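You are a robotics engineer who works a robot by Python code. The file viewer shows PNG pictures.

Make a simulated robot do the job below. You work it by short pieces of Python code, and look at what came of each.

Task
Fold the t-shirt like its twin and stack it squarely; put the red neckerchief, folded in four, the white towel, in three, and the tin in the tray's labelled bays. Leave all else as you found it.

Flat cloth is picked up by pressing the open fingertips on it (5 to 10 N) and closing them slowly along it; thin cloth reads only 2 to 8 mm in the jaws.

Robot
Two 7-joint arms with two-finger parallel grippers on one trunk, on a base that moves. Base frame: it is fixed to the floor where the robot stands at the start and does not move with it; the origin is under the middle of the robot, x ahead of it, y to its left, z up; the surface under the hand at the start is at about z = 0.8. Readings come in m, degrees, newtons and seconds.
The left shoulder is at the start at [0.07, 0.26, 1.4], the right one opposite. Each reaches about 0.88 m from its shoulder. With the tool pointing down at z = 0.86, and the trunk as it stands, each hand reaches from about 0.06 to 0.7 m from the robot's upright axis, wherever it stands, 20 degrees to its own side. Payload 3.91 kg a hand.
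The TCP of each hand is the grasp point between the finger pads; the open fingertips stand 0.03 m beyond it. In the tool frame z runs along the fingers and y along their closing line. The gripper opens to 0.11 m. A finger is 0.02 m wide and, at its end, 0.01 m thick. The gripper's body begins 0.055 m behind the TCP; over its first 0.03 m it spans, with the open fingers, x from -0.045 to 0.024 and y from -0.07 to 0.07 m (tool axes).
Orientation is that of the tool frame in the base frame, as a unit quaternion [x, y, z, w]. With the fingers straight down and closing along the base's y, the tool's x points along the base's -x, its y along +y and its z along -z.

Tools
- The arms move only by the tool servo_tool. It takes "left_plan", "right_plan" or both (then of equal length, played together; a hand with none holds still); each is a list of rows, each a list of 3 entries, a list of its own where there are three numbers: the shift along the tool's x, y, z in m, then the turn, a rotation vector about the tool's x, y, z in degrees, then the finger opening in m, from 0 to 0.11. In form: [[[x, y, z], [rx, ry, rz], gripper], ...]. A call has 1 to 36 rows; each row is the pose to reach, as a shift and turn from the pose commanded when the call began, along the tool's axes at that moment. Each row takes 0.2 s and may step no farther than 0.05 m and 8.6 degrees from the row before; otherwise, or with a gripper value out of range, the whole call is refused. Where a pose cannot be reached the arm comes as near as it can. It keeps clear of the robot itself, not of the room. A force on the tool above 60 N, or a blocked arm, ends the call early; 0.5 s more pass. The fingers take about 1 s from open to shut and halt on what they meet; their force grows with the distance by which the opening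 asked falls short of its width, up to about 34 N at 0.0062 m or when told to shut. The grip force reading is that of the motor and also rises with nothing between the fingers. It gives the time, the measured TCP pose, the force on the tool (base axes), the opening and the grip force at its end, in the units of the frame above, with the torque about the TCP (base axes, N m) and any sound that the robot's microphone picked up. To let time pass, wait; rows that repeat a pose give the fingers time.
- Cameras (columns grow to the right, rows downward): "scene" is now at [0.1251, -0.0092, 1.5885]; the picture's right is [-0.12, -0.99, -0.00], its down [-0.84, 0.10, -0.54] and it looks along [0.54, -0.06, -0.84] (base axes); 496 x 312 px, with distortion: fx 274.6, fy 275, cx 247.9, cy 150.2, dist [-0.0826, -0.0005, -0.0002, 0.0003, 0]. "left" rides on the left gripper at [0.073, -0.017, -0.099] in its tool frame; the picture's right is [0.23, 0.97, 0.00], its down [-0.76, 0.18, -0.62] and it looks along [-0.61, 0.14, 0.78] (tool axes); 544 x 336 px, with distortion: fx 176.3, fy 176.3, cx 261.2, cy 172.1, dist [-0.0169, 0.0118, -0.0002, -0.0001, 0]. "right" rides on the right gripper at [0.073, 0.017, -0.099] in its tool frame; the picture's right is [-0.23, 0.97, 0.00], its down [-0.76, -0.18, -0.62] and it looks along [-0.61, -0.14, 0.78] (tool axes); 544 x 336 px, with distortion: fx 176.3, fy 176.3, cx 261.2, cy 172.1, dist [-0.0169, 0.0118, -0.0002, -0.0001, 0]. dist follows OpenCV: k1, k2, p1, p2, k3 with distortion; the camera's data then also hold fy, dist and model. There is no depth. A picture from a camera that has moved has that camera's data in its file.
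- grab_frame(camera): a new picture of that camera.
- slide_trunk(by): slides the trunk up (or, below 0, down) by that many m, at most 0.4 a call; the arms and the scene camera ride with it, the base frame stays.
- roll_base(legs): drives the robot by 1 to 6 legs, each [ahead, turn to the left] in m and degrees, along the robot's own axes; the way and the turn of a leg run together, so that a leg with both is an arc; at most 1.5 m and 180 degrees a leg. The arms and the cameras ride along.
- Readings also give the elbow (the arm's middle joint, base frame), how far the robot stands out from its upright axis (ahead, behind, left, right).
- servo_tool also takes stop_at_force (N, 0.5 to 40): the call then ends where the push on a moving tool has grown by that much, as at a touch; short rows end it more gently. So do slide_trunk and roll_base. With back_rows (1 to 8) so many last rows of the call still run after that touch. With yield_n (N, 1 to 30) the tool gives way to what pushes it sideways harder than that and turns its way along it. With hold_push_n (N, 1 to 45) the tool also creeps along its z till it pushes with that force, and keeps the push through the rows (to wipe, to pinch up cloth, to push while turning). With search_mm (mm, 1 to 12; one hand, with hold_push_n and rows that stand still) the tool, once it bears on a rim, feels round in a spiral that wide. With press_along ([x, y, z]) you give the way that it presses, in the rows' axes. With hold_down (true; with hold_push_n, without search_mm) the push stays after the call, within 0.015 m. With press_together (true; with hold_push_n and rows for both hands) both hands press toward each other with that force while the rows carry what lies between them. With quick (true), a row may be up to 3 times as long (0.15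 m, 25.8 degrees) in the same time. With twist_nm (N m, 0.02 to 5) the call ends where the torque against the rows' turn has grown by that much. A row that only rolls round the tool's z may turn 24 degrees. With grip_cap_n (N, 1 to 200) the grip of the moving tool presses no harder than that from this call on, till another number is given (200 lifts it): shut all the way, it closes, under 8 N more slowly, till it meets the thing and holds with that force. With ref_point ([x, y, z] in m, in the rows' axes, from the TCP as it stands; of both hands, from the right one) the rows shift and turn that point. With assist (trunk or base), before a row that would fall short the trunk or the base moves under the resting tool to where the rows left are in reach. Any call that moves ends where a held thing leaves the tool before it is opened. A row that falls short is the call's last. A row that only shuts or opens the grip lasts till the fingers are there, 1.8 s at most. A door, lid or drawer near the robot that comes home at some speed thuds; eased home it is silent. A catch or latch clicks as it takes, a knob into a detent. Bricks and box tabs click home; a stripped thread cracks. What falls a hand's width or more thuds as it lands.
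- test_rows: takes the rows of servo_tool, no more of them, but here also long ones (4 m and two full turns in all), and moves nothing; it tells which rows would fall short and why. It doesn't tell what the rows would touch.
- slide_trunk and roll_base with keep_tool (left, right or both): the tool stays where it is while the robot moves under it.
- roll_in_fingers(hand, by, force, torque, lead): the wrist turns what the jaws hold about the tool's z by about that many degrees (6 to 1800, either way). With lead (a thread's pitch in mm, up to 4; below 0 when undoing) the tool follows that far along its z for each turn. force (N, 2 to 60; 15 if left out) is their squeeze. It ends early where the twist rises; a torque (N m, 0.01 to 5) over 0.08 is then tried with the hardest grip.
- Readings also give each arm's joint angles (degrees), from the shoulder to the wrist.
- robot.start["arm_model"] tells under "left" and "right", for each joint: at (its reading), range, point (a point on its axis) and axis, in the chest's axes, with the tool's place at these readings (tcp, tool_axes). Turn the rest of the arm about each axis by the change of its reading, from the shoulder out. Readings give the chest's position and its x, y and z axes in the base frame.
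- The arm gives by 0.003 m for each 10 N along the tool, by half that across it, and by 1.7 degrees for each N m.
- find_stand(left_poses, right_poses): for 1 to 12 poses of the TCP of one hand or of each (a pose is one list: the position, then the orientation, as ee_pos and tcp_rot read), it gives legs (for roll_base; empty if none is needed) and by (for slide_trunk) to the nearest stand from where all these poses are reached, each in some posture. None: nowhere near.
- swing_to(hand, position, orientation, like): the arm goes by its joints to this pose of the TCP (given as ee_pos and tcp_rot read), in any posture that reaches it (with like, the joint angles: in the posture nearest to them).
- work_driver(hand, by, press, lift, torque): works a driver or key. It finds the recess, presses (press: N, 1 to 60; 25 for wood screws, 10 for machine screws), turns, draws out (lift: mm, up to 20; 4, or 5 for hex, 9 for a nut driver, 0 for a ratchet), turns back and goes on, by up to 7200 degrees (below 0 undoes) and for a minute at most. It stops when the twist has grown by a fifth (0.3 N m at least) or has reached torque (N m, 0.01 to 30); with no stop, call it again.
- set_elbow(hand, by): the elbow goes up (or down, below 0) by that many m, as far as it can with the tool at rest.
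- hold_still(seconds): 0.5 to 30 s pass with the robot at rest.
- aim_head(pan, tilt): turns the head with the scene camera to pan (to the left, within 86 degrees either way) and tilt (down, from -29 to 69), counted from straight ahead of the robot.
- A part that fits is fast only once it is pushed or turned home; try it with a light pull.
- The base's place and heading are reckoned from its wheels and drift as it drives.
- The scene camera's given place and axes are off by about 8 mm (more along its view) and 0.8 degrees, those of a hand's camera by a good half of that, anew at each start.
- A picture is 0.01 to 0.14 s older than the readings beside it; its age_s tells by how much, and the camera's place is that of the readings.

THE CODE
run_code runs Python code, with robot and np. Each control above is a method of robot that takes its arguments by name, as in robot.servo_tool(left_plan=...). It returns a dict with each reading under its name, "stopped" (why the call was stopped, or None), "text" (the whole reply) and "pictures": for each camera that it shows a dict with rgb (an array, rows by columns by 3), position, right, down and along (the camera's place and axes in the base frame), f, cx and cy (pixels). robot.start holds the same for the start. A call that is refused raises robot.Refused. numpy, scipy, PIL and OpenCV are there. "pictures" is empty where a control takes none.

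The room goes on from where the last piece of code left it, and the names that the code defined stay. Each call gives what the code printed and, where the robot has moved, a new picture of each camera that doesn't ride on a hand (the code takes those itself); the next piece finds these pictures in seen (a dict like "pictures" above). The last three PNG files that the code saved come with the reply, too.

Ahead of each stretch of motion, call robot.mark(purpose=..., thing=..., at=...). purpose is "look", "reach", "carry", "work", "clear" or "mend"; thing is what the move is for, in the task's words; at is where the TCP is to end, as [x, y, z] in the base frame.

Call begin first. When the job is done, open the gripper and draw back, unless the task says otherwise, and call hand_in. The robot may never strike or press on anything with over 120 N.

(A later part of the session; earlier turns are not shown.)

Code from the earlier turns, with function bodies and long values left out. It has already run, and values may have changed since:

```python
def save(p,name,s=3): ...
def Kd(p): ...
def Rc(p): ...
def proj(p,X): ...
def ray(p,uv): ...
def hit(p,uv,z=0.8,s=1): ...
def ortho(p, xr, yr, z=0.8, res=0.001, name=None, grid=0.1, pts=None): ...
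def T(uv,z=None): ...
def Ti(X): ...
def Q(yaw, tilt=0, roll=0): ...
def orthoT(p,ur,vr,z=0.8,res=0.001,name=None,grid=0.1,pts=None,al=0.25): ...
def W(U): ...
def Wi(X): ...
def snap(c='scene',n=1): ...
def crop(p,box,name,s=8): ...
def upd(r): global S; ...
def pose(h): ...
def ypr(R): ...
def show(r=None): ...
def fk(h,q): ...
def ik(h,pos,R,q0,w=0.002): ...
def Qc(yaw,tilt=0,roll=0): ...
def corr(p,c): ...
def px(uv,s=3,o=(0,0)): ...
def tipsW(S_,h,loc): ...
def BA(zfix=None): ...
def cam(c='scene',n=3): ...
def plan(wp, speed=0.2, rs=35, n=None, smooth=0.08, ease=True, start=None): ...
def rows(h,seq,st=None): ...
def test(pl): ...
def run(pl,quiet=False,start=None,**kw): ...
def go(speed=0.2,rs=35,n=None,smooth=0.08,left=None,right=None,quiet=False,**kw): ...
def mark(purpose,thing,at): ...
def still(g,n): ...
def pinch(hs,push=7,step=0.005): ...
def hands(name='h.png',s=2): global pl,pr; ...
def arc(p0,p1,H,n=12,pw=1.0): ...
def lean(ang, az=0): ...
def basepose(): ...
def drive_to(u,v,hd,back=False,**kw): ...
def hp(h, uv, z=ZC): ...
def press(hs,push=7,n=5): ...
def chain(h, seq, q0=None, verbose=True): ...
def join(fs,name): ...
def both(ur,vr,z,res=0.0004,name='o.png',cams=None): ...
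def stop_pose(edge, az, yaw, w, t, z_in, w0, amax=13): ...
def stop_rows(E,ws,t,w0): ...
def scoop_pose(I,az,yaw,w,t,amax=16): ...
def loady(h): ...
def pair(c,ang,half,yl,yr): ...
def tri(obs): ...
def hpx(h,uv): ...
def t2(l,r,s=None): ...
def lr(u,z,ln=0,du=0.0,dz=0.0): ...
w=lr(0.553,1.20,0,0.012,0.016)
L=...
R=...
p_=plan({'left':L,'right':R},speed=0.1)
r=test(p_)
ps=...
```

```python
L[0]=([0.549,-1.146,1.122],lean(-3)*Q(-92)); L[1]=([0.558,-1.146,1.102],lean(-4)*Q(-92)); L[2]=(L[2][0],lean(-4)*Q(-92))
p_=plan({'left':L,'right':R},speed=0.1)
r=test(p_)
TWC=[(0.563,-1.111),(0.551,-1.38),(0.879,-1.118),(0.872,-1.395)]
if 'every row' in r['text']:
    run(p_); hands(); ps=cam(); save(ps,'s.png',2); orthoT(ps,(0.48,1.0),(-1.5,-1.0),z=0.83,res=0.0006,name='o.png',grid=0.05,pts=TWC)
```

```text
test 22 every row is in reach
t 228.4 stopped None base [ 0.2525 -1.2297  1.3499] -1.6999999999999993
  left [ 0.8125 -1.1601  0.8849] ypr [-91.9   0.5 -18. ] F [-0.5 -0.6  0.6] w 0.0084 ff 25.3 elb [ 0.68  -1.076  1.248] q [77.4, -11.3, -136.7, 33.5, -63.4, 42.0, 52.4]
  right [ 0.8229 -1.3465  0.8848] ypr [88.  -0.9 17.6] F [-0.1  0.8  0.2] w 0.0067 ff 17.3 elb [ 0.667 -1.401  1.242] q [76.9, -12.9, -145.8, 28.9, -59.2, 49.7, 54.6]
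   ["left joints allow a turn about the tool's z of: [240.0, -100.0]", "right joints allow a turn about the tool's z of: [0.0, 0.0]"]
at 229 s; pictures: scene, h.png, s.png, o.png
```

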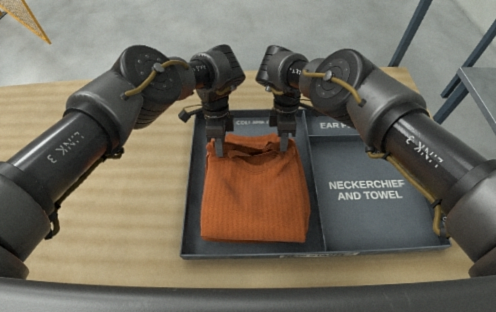

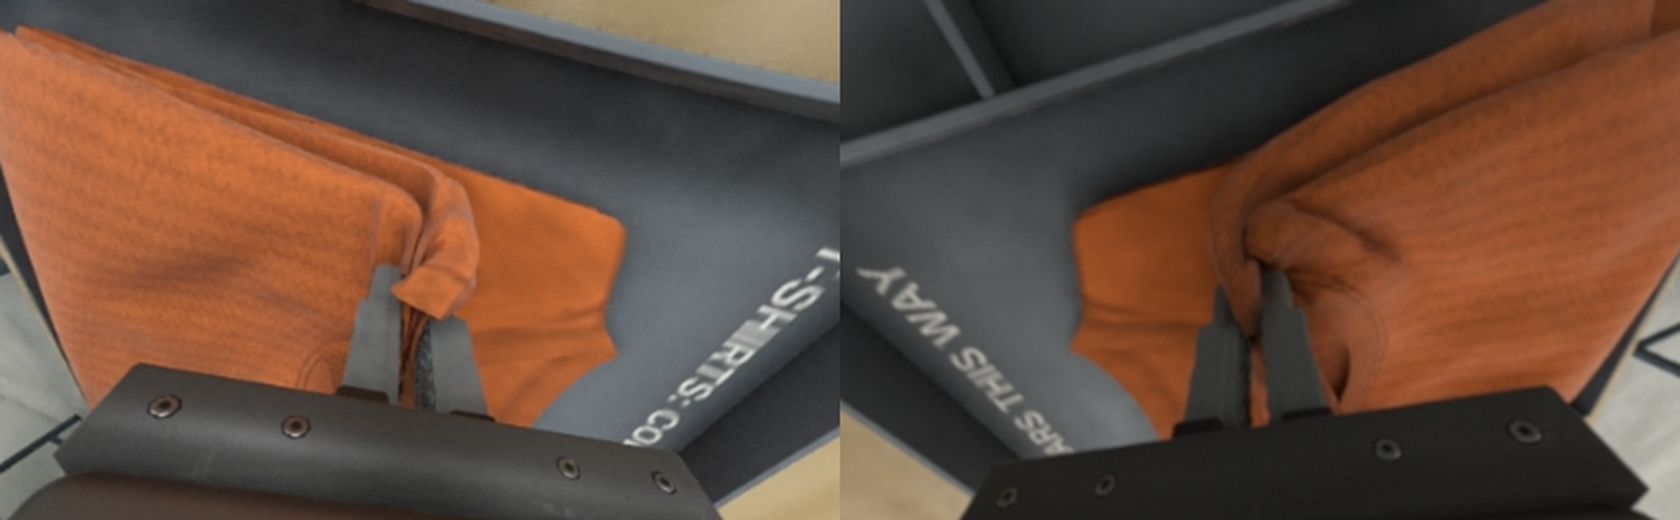

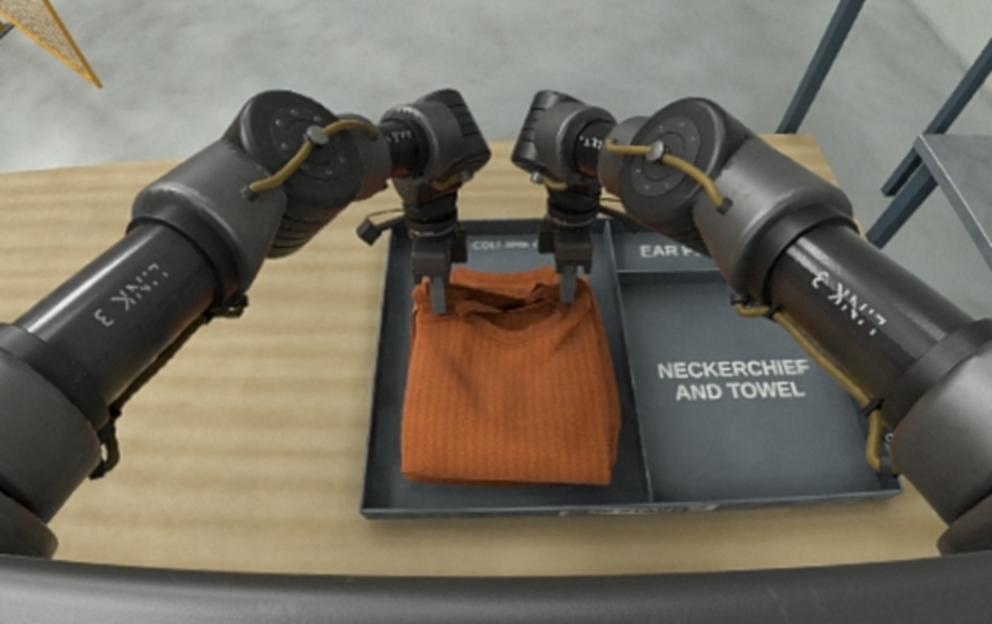

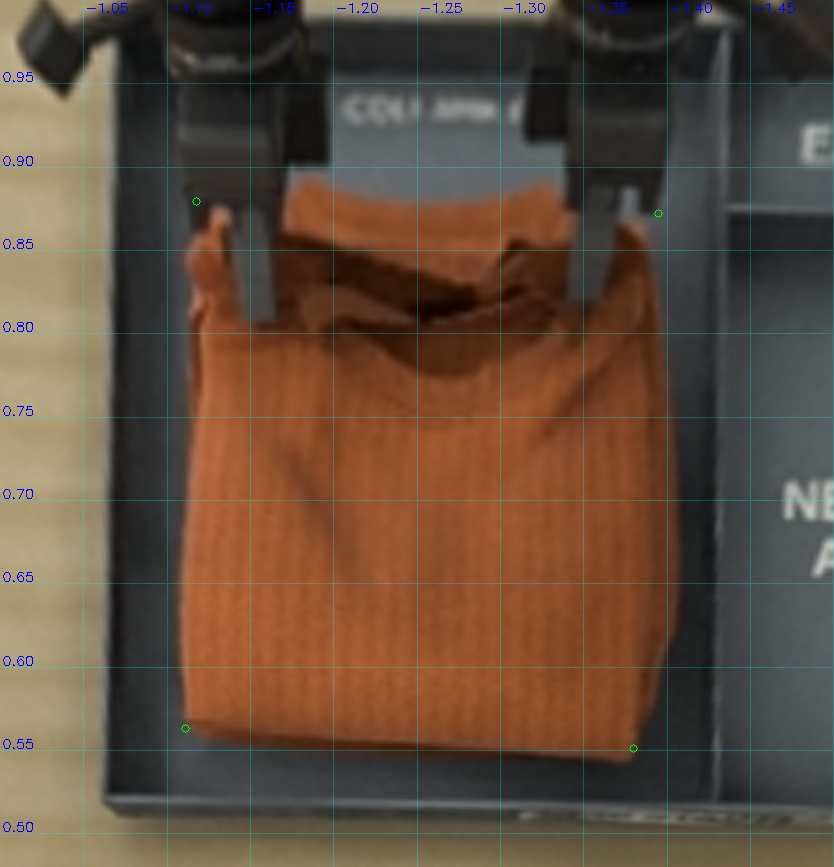

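```python
go(left=[([0.820,-1.16,0.869],lean(-8)*Q(-92))],right=[([0.832,-1.347,0.869],lean(-8)*Q(88))],speed=0.04,rs=15)
mark('clear','t-shirt',[0.83,-1.16,0.868])
go(left=[([0.83,-1.16,0.868],lean(-2)*Q(-92),0.04)],right=[([0.842,-1.347,0.868],lean(-2)*Q(88),0.04)],n=4)
hands(); ps=cam(); orthoT(ps,(0.48,1.0),(-1.5,-1.0),z=0.83,res=0.0006,name='o.png',grid=0.05,pts=TWC);
```

```text
t 230.1 stopped None base [ 0.2508 -1.2302  1.3511] -1.6999999999999993
  left [ 0.8188 -1.1604  0.8725] ypr [-91.8   0.2  -8.5] F [-3.4 -0.3  7.5] w 0.0088 ff 26.4 elb [ 0.691 -1.035  1.256] q [78.0, -4.2, -125.3, 47.6, -60.3, 20.1, 57.9]
  right [ 0.8326 -1.3469  0.8697] ypr [88.4 -0.3  8.3] F [-1.   0.8  1.2] w 0.0067 ff 18.2 elb [ 0.676 -1.437  1.247] q [76.8, -6.1, -128.4, 38.9, -60.5, 25.0, 53.5]
   ["left joints allow a turn about the tool's z of: [250.0, -140.0]", "right joints allow a turn about the tool's z of: [140.0, -240.0]"]
t 231.4 stopped None base [ 0.2525 -1.23    1.3511] -1.6999999999999993
  left [ 0.831  -1.1596  0.8654] ypr [-92.3   0.1  -1.6] F [-0.9 -0.2  1.2] w 0.0399 ff 0.6 elb [ 0.694 -1.018  1.256] q [78.1, -1.5, -123.7, 53.7, -56.5, 10.1, 60.7]
  right [ 0.8438 -1.3472  0.8678] ypr [88.1  0.1  1.9] F [-0.1  0.3  0.4] w 0.0399 ff 0.3 elb [ 0.681 -1.464  1.254] q [77.7, -1.9, -124.2, 47.6, -57.1, 13.8, 57.1]
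   ["left joints allow a turn about the tool's z of: [250.0, -290.0]", "right joints allow a turn about the tool's z of: [290.0, -240.0]"]
at 232 s; pictures: scene, h.png, o.png
```

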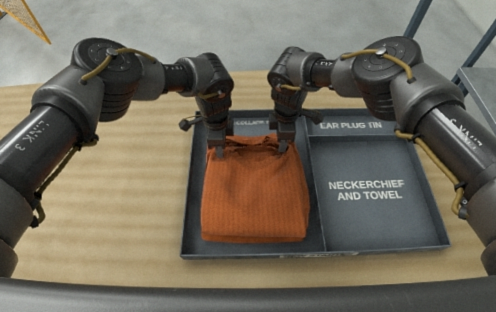

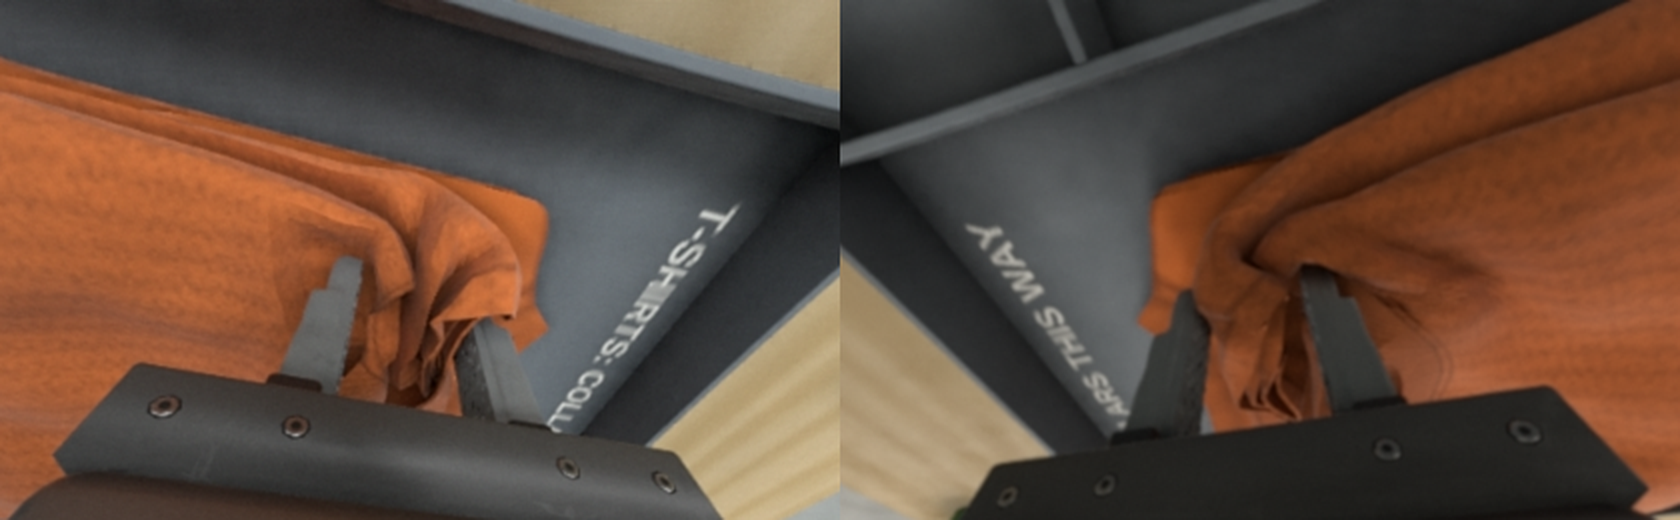

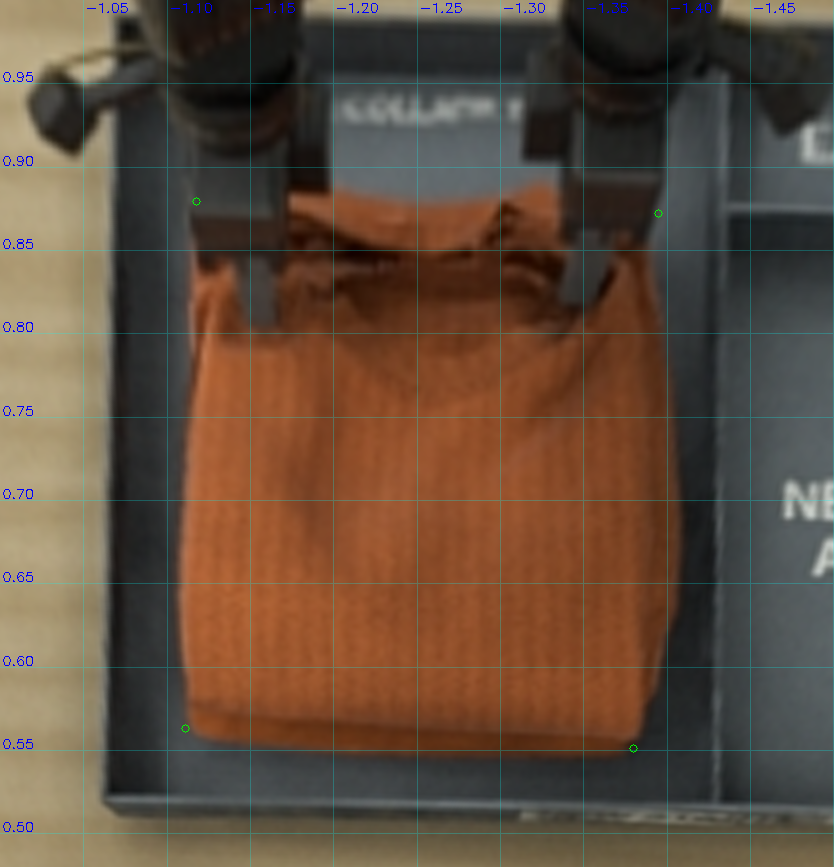

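```python
mark('work','t-shirt',[0.91,-1.16,0.92])
p_=plan({'left':[([0.834,-1.16,0.872],Q(-92)),([0.87,-1.16,0.874],lean(8)*Q(-92)),([0.912,-1.16,0.873],lean(16)*Q(-92)),([0.915,-1.15,0.935],lean(16)*Q(-92))],
         'right':[([0.846,-1.347,0.873],Q(88)),([0.88,-1.348,0.875],lean(8)*Q(88)),([0.915,-1.349,0.873],lean(16)*Q(88)),([0.918,-1.36,0.935],lean(16)*Q(88))]},speed=0.07,rs=20,smooth=0.05)
r=test(p_)
if 'every row' in r['text']:
    run(p_); hands(); ps=cam(); orthoT(ps,(0.48,1.0),(-1.5,-1.0),z=0.83,res=0.0006,name='o.png',grid=0.05,pts=TWC)
```

```text
test 13 every row is in reach
t 234.7 stopped None base [ 0.2527 -1.2299  1.3505] -1.6999999999999993
  left [ 0.9156 -1.149   0.9342] ypr [-91.8  -0.5  16. ] F [-0.1  0.1  0. ] w 0.0397 ff 0.0 elb [ 0.705 -0.991  1.294] q [83.7, 2.9, -118.0, 57.9, -54.6, -4.9, 58.8]
  right [ 0.9181 -1.3603  0.9343] ypr [ 87.7   0.5 -15.9] F [ 0.3  0.1 -0.4] w 0.0399 ff 0.2 elb [ 0.691 -1.501  1.297] q [84.3, 3.9, -120.1, 57.2, -52.2, -2.4, 59.2]
   ["left joints allow a turn about the tool's z of: [250.0, -290.0]", "right joints allow a turn about the tool's z of: [300.0, -250.0]"]
at 235 s; pictures: scene, h.png, o.png
```

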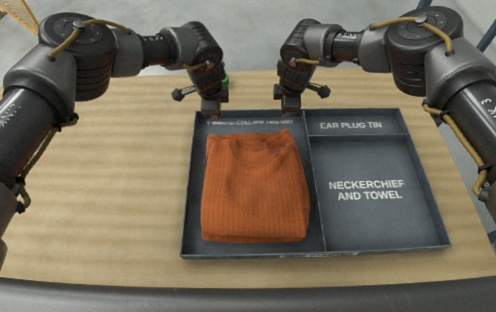

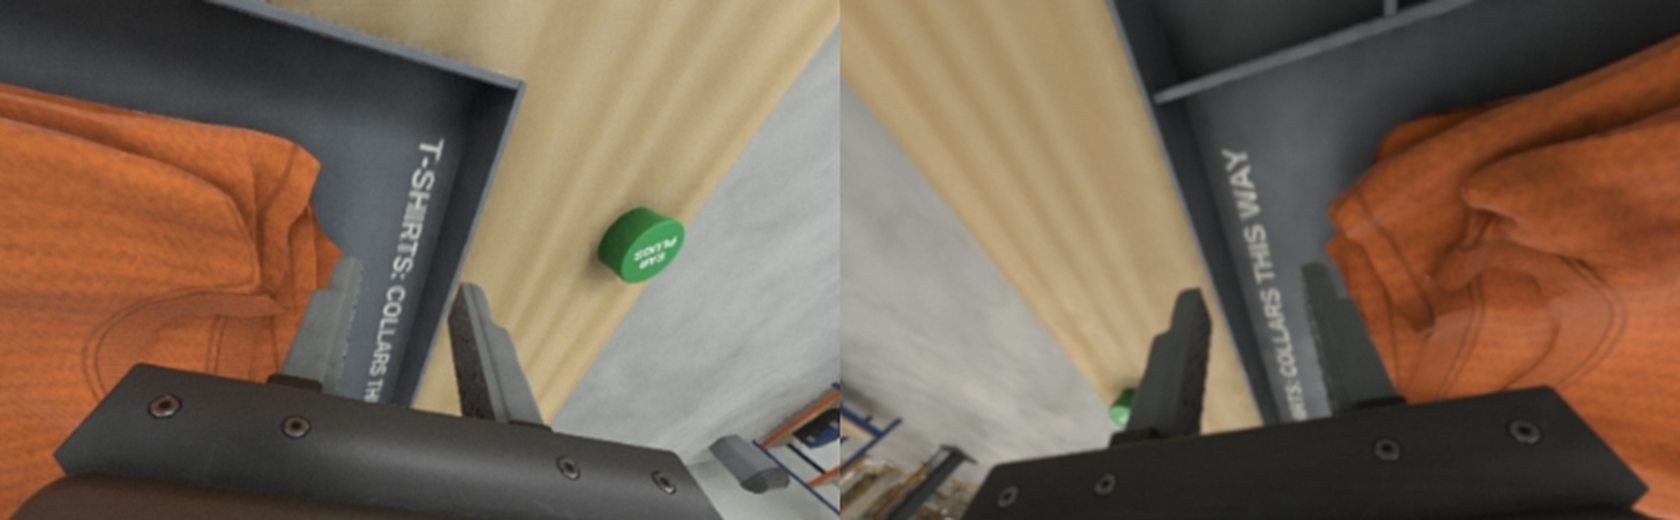

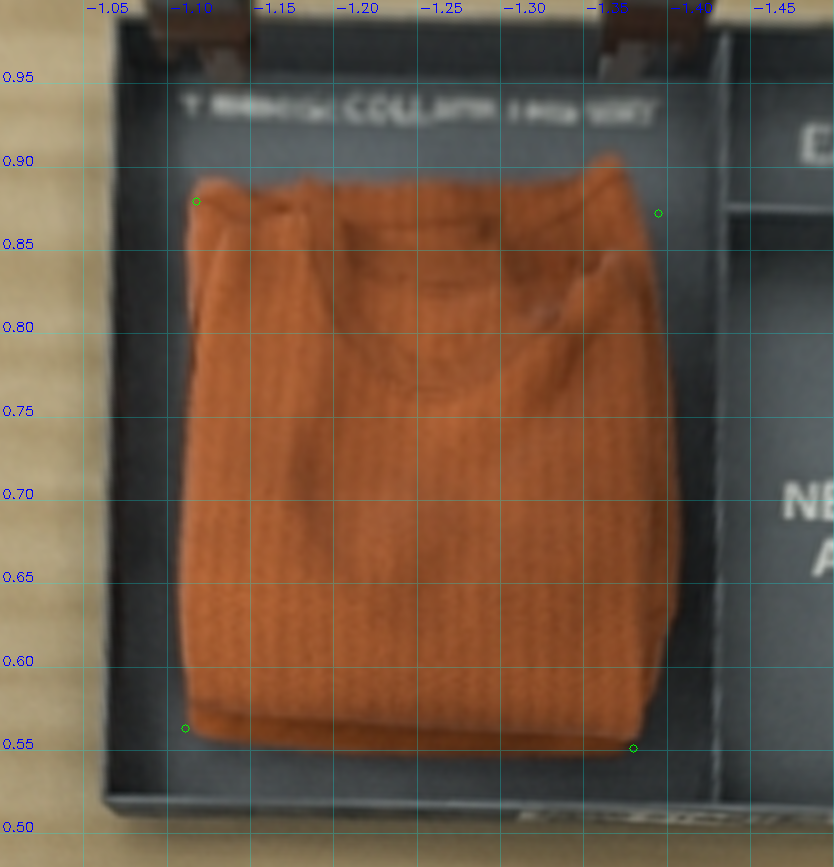

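```python
ps=cam(n=10); pl=cam('left',5); pr=cam('right',5)
crop(ps,(185,115,330,260),'c.png',8); crop(pr,(270,0,544,250),'c2.png',5); both((0.6,0.95),(-1.43,-1.08),0.832,res=0.00045)
```

```text
at 235 s; pictures: c.png, c2.png, o.png
```

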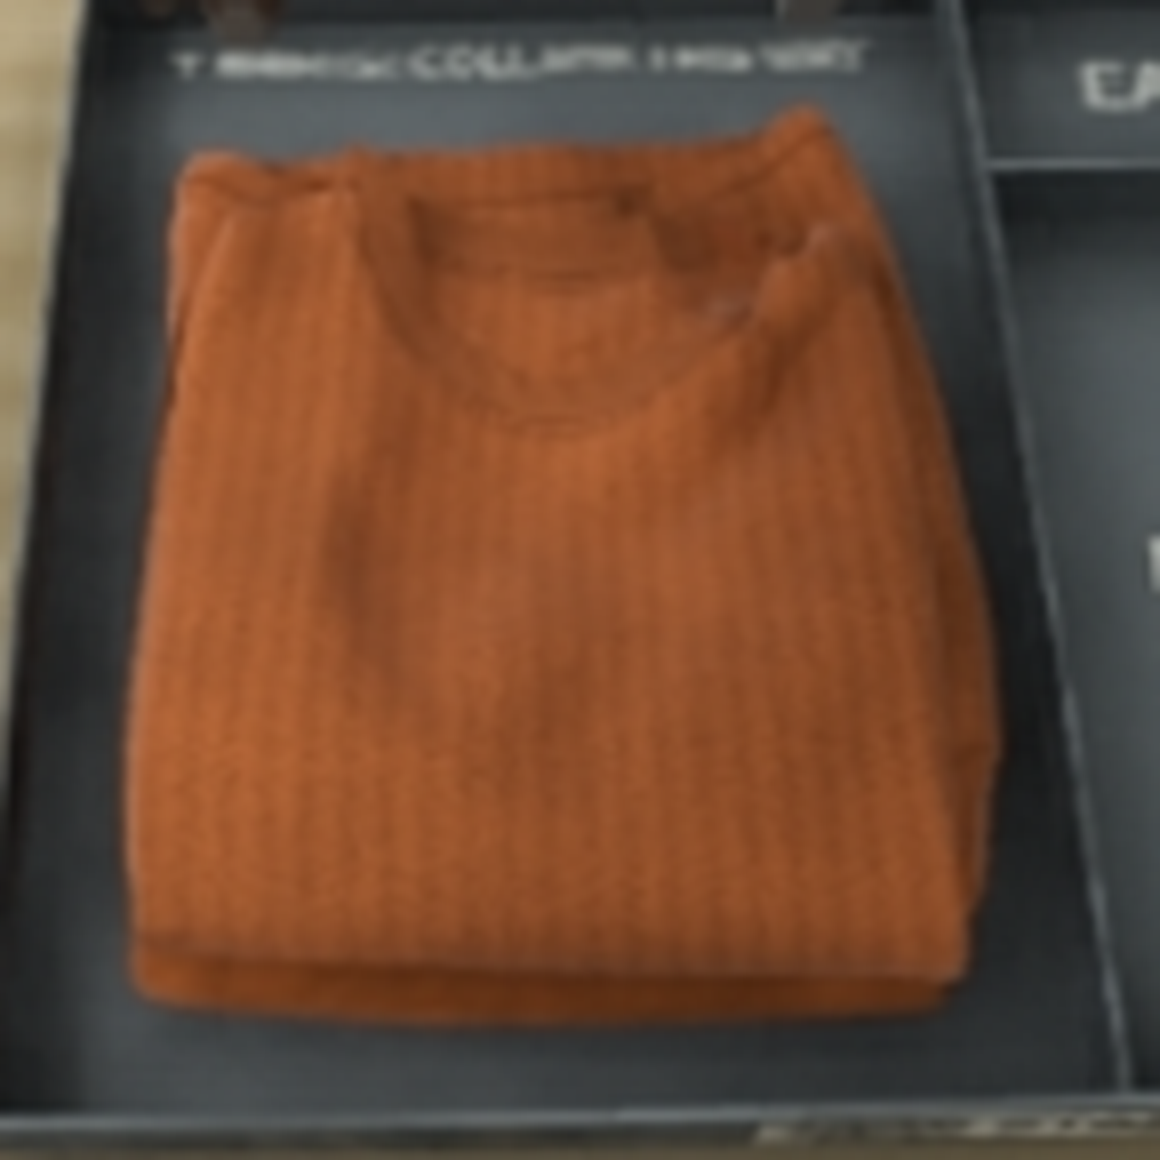

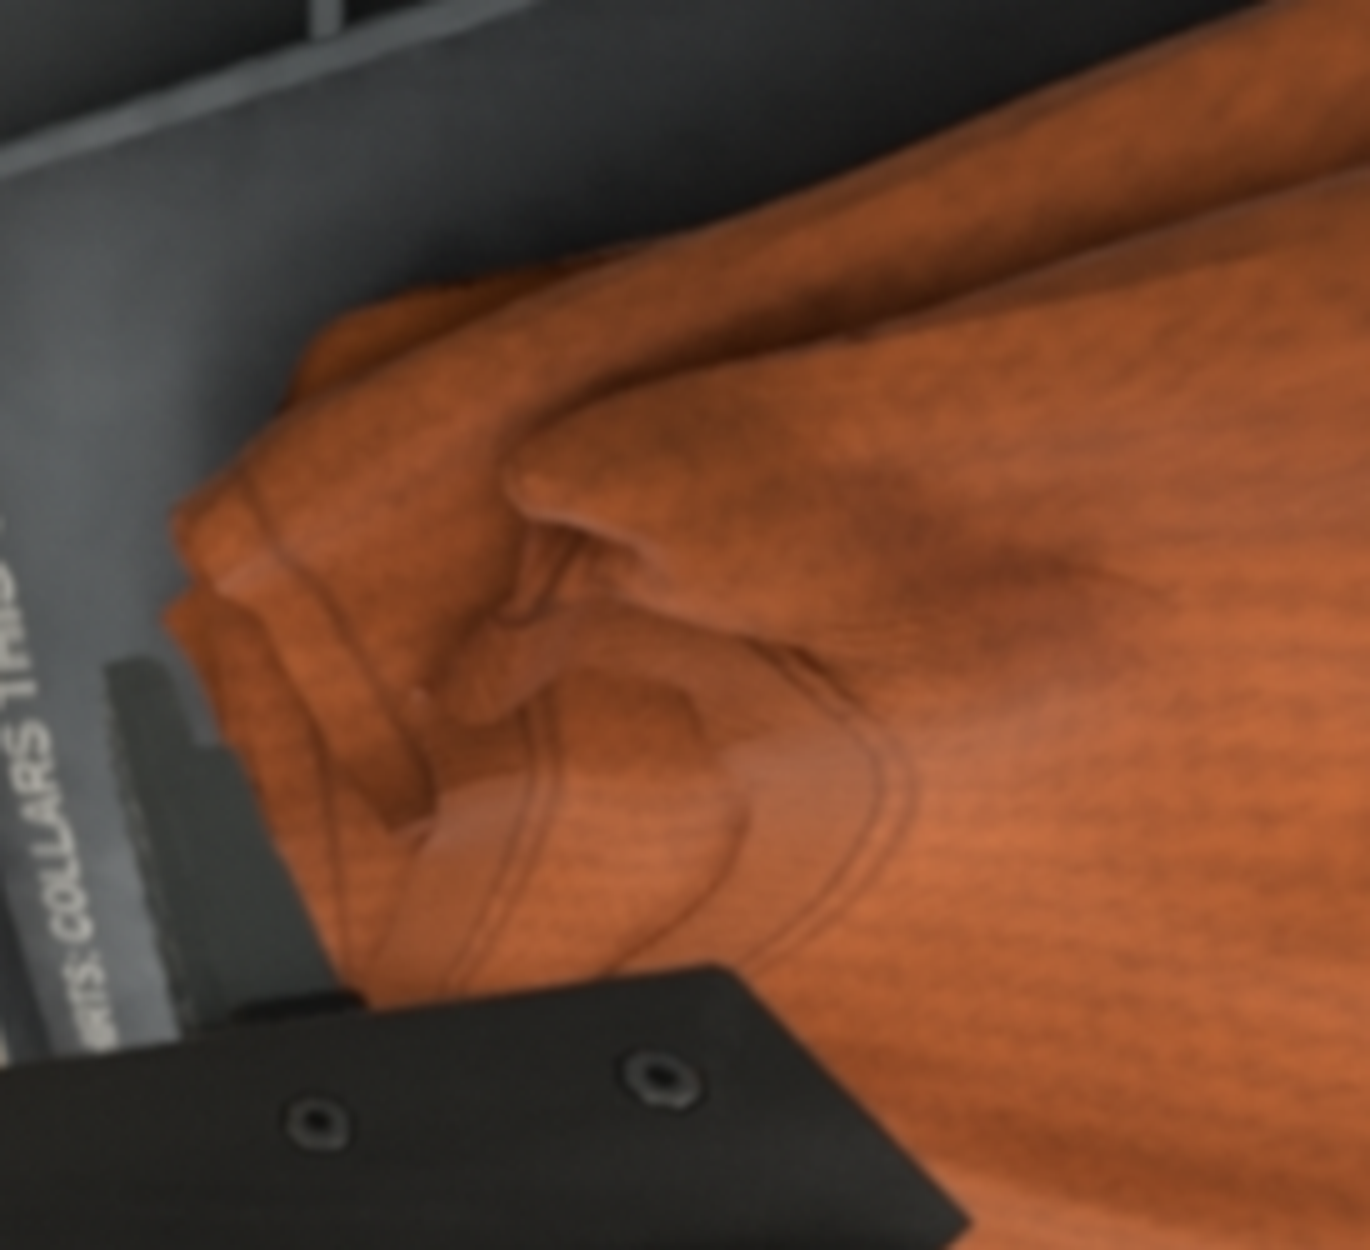

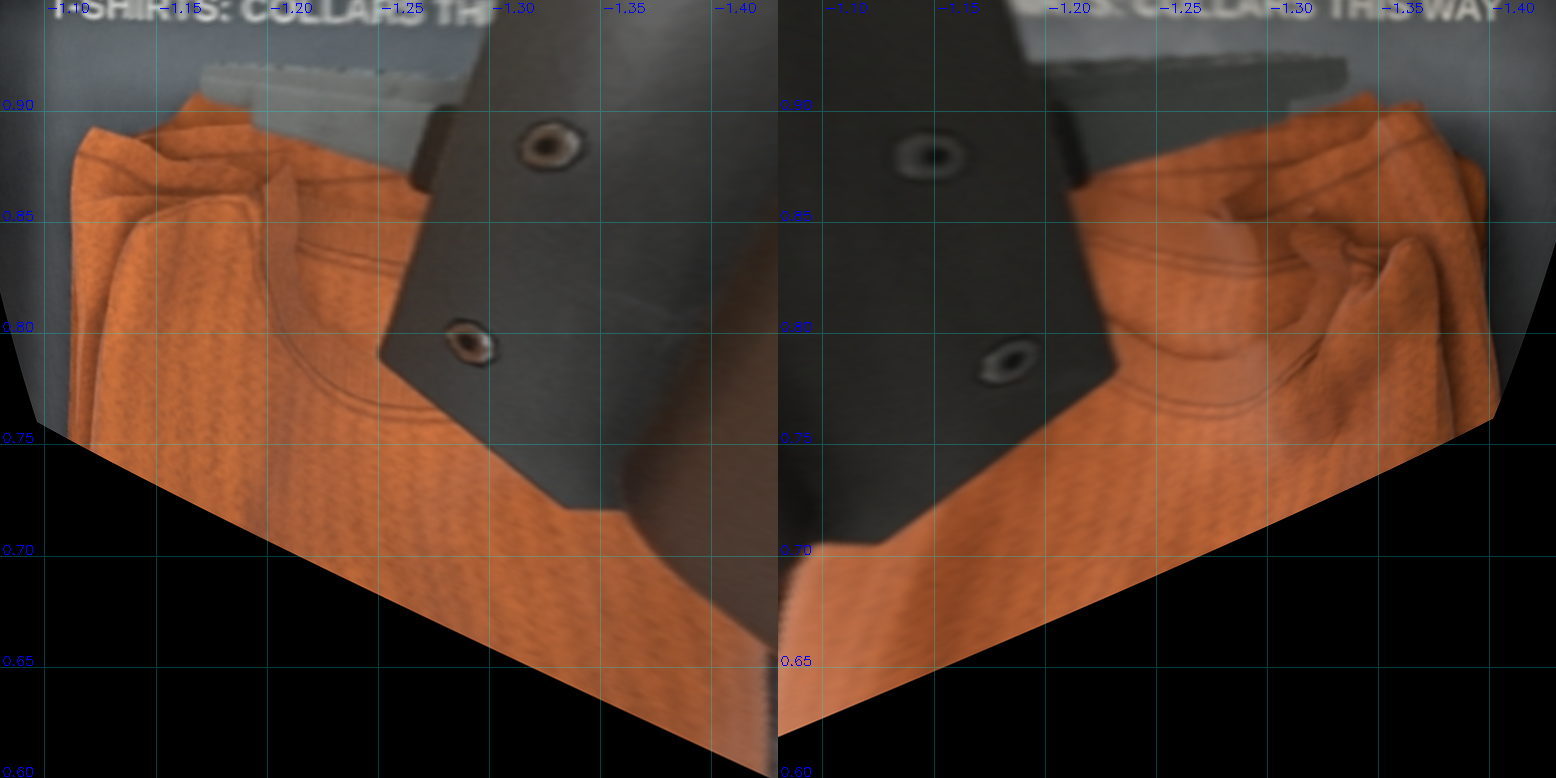

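```python
def sc(uv): return px(uv,8,(185,115))
def rc(uv): return px(uv,5,(270,0))
print('R shoulder',tri([(ps,sc((822,233))),(pr,rc((512,478)))]))
print('hem R corner',tri([(ps,sc((808,104))),(pr,rc((172,520)))]))
print('flap corner',tri([(ps,sc((648,188))),(pr,rc((395,828)))]))
print('L collar tip',tri([(ps,sc((350,192))),(pl,hpx('left',(275,312)))]))
print('L shoulder',tri([(ps,sc((228,212))),(pl,hpx('left',(238,200)))]))
print('hem L corner',tri([(ps,sc((200,156))),(pl,hpx('left',(320,163)))]))
TIN=t2((656,250),(1130,410)); print(TIN, tri([(pl,hpx('left',(657,252))),(ps,px((222,78),1))]))
save(ps,'s.png',3)
```

```text
R shoulder (array([ 0.8423, -1.3654,  0.8351]), [0.0001, 0.0001])
hem R corner (array([ 0.9042, -1.3672,  0.8344]), [0.0008, 0.0008])
flap corner (array([ 0.8591, -1.2968,  0.8484]), [0.0026, 0.0026])
L collar tip (array([ 0.8648, -1.1889,  0.8518]), [0.0088, 0.0088])
L shoulder (array([ 0.8548, -1.1377,  0.8447]), [0.0016, 0.0016])
hem L corner (array([ 0.8932, -1.1219,  0.8275]), [0.0004, 0.0004])
(array([ 1.1733, -1.1535,  0.8116]), [0.0047, 0.0047]) (array([ 1.1589, -1.1529,  0.8236]), [0.0051, 0.0051])
at 235 s; pictures: s.png
```

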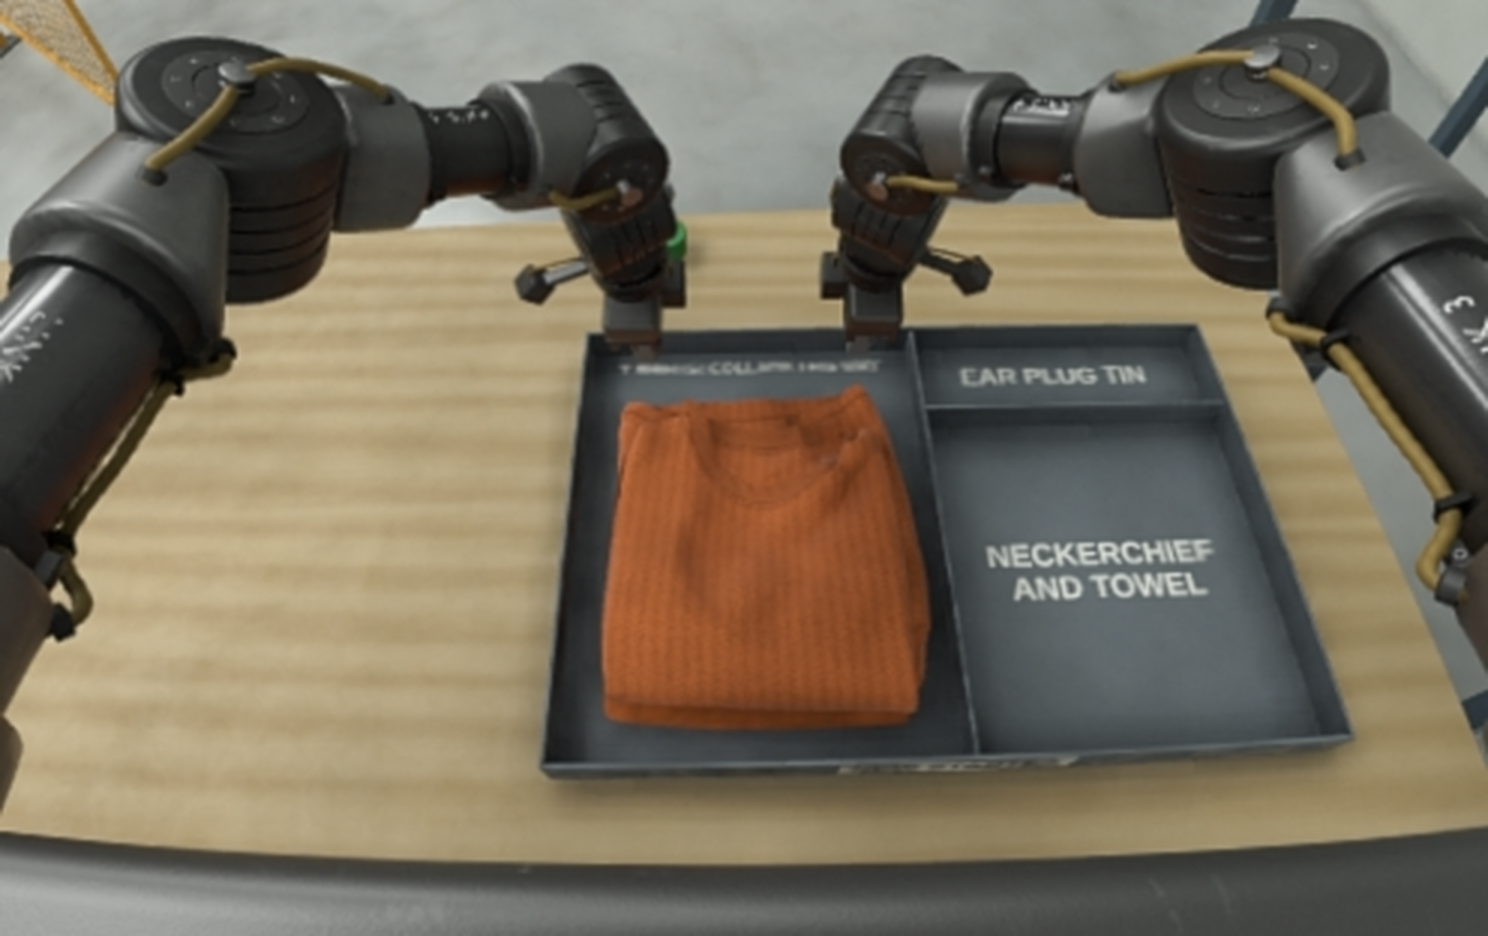

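```python
mark('mend','t-shirt',[0.85,-1.373,0.866])
go(right=[([0.835,-1.355,0.905],Q(88),0.004),([0.826,-1.355,0.8665],Q(88))],speed=0.09)
go(right=[([0.849,-1.373,0.8645],Q(88))],speed=0.04)
go(right=[([0.849,-1.373,0.885],Q(88)),([0.80,-1.41,0.93],Q(70),0.05)],speed=0.12,quiet=True)
ps=cam(n=6); pr=cam('right',3)
crop(ps,(185,115,330,260),'c.png',7); save(pr,'r.png',2)
```

```text
t 237.3 stopped None base [ 0.2525 -1.2301  1.3504] -1.6999999999999993
  left [ 0.9155 -1.1491  0.9342] ypr [-91.8  -0.5  16. ] F [-0.1  0.1  0. ] w 0.0397 ff 0.0 elb [ 0.705 -0.991  1.294] q [83.7, 2.9, -118.0, 57.9, -54.6, -4.9, 58.8]
  right [ 0.8258 -1.355   0.8668] ypr [88.   0.2 -0. ] F [0.  0.4 1. ] w 0.0038 ff 0.1 elb [ 0.683 -1.496  1.258] q [78.2, 3.2, -120.9, 58.9, -56.9, 5.2, 61.0]
   ["right joints allow a turn about the tool's z of: [310.0, -250.0]"]
t 238.8 stopped None base [ 0.2523 -1.23    1.3504] -1.6999999999999993
  left [ 0.9153 -1.149   0.9343] ypr [-91.8  -0.5  16. ] F [0. 0. 0.] w 0.0397 ff 0.1 elb [ 0.705 -0.991  1.294] q [83.7, 2.9, -118.0, 57.9, -54.6, -4.9, 58.8]
  right [ 0.8487 -1.3727  0.8643] ypr [88.   0.1  0.1] F [-1.   1.   1.4] w 0.0042 ff 0.7 elb [ 0.682 -1.49   1.253] q [77.6, 2.1, -122.6, 50.8, -56.1, 10.0, 55.9]
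   ["right joints allow a turn about the tool's z of: [300.0, -240.0]"]
at 241 s; pictures: scene, c.png, r.png
```

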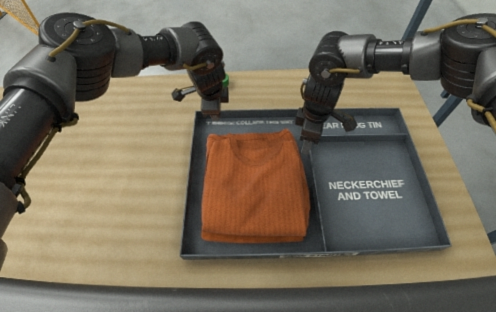

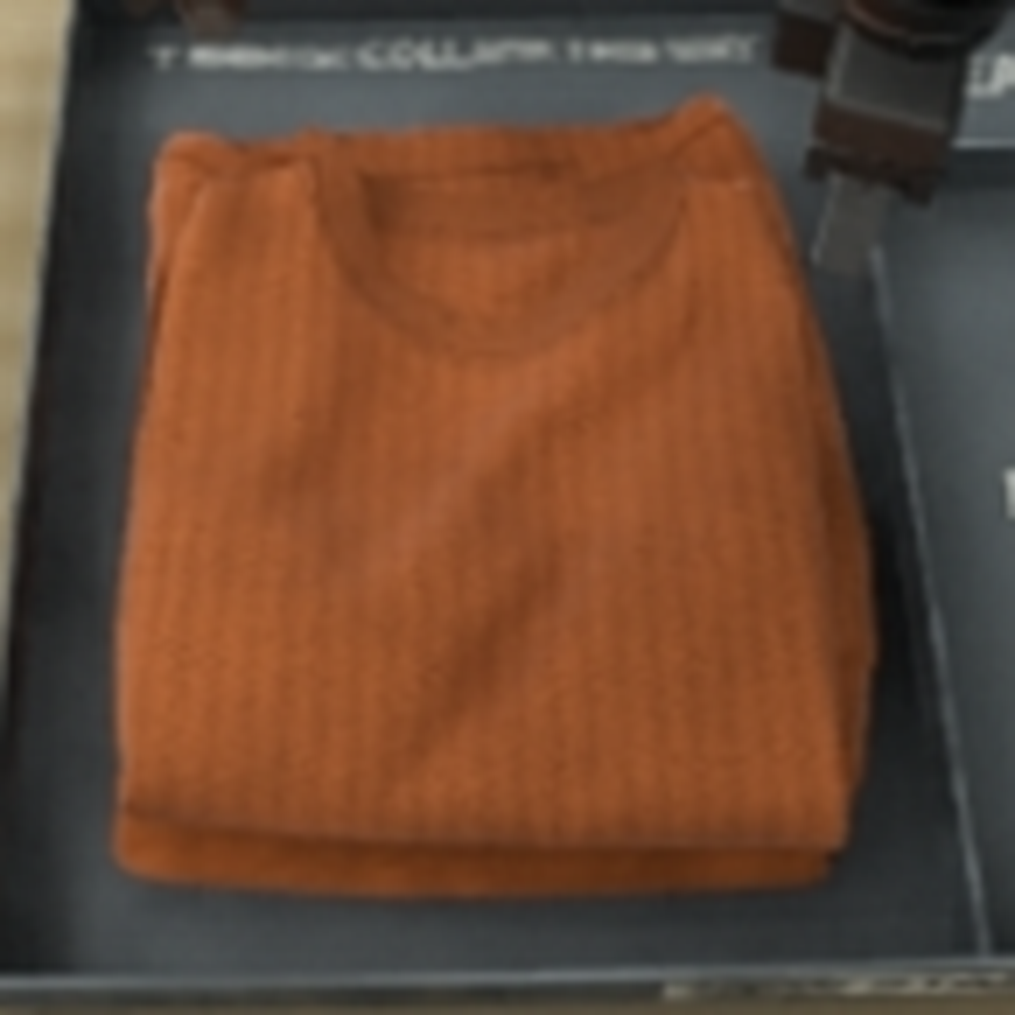

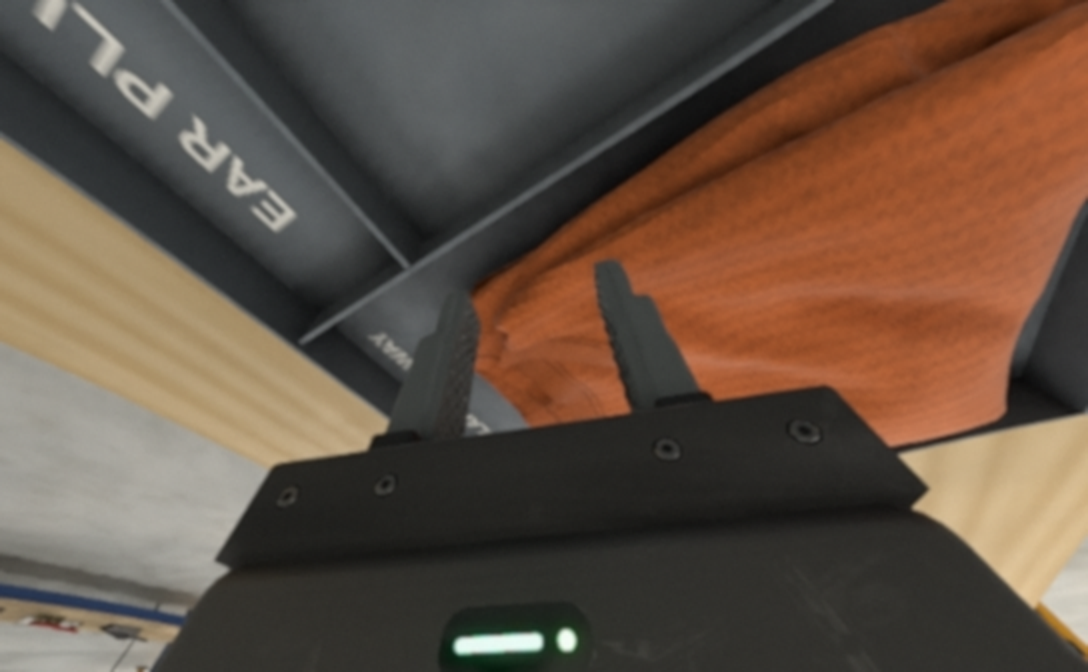

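```python
orthoT(ps,(0.48,1.0),(-1.5,-1.05),z=0.82,res=0.0005,name='o.png',grid=0.05,pts=TWC)
for z in (0.815,0.82,0.825): print(z,Wi(hit(pr,[(560,228),(680,143),(790,75),(885,25)],z=z,s=2)).round(4).tolist())
print('divider top',Wi(hit(pr,[(410,268),(620,137),(825,3)],z=0.835,s=2)))
```

```text
0.815 [[0.788, -1.4, 0.815], [0.7128, -1.4057, 0.815], [0.6605, -1.4055, 0.815], [0.6245, -1.4015, 0.815]]
0.82 [[0.7874, -1.4019, 0.82], [0.714, -1.4074, 0.82], [0.663, -1.4072, 0.82], [0.6278, -1.4033, 0.82]]
0.825 [[0.7868, -1.4037, 0.825], [0.7152, -1.4091, 0.825], [0.6654, -1.4089, 0.825], [0.6311, -1.4051, 0.825]]
divider top [[ 0.8721 -1.4344  0.835 ]
 [ 0.7406 -1.4302  0.835 ]
 [ 0.6565 -1.4289  0.835 ]]
at 241 s; pictures: o.png
```

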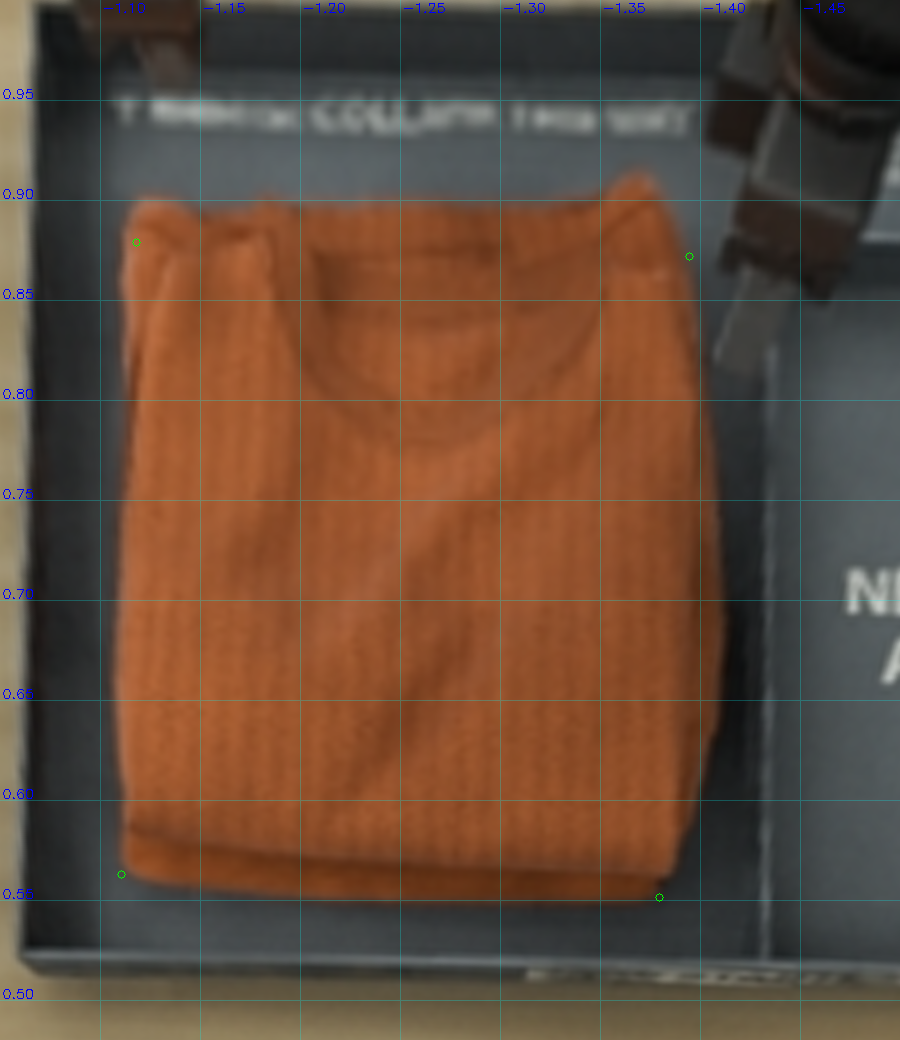

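```python
mark('mend','t-shirt',[0.685,-1.395,0.85])
go(right=[([0.685,-1.413,0.885],Q(88.5),0.055),([0.685,-1.413,0.868],Q(88.5))],speed=0.12,quiet=True)
r=go(right=[([0.685,-1.413,0.847],Q(88.5))],speed=0.05,stop_at_force=4)
if not r['stopped']:
    go(right=[([0.685,-1.399,0.848],Q(88.5)),([0.685,-1.390,0.853],Q(88.5))],speed=0.03)
    mark('clear','t-shirt',[0.70,-1.43,0.96])
    go(right=[([0.685,-1.402,0.875],Q(88.5)),([0.70,-1.45,0.97],Q(88.5))],left=[([0.89,-1.12,0.95],lean(12)*Q(-92)),([0.72,-1.0,0.97],Q(-90))],speed=0.18)
ps=cam(n=6); orthoT(ps,(0.48,1.0),(-1.5,-1.05),z=0.82,res=0.0005,name='o.png',grid=0.05,pts=TWC); hands()
```

```text
t 244.3 stopped None base [ 0.2526 -1.2302  1.3509] -1.6999999999999993
  left [ 0.9156 -1.1492  0.9342] ypr [-91.8  -0.5  16. ] F [-0.1  0.1  0. ] w 0.0397 ff 0.1 elb [ 0.705 -0.991  1.294] q [83.6, 2.8, -118.0, 57.8, -54.5, -4.9, 58.8]
  right [ 0.6847 -1.4129  0.8473] ypr [88.6 -0.1 -0.1] F [0.2 0.  0.3] w 0.0536 ff 0.1 elb [ 0.661 -1.607  1.244] q [75.3, 20.1, -120.2, 96.8, -56.3, -17.8, 75.0]
   ["right joints allow a turn about the tool's z of: [100.0, -250.0]"]
t 246.0 stopped None base [ 0.2525 -1.2301  1.3509] -1.6999999999999993
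  left [ 0.9155 -1.1492  0.9342] ypr [-91.8  -0.5  16. ] F [0.  0.1 0. ] w 0.0397 ff 0.1 elb [ 0.705 -0.991  1.294] q [83.6, 2.8, -118.0, 57.8, -54.5, -4.9, 58.8]
  right [ 0.6858 -1.3899  0.8532] ypr [88.4  0.1  0.2] F [-0.3 -1.   0.4] w 0.0536 ff 0.0 elb [ 0.666 -1.588  1.244] q [75.4, 17.3, -118.8, 96.0, -58.1, -17.0, 77.4]
   ["right joints allow a turn about the tool's z of: [100.0, -260.0]"]
t 248.4 stopped None base [ 0.2525 -1.2304  1.349 ] -1.6999999999999993
  left [ 0.7199 -1.0007  0.9701] ypr [-90.1  -0.    0.4] F [0.3 0.1 0.1] w 0.0397 ff 0.1 elb [ 0.666 -0.797  1.339] q [90.7, 33.2, -116.8, 110.6, -64.7, -8.9, 76.7]
  right [ 0.6998 -1.4504  0.9704] ypr [88.4  0.1  0.2] F [ 0.1  0.3 -0.2] w 0.0536 ff 0.1 elb [ 0.656 -1.658  1.334] q [89.8, 28.7, -115.3, 111.1, -66.1, -8.9, 80.6]
   ["left joints allow a turn about the tool's z of: [250.0, -100.0]", "right joints allow a turn about the tool's z of: [90.0, -260.0]"]
at 248 s; pictures: scene, o.png, h.png
```

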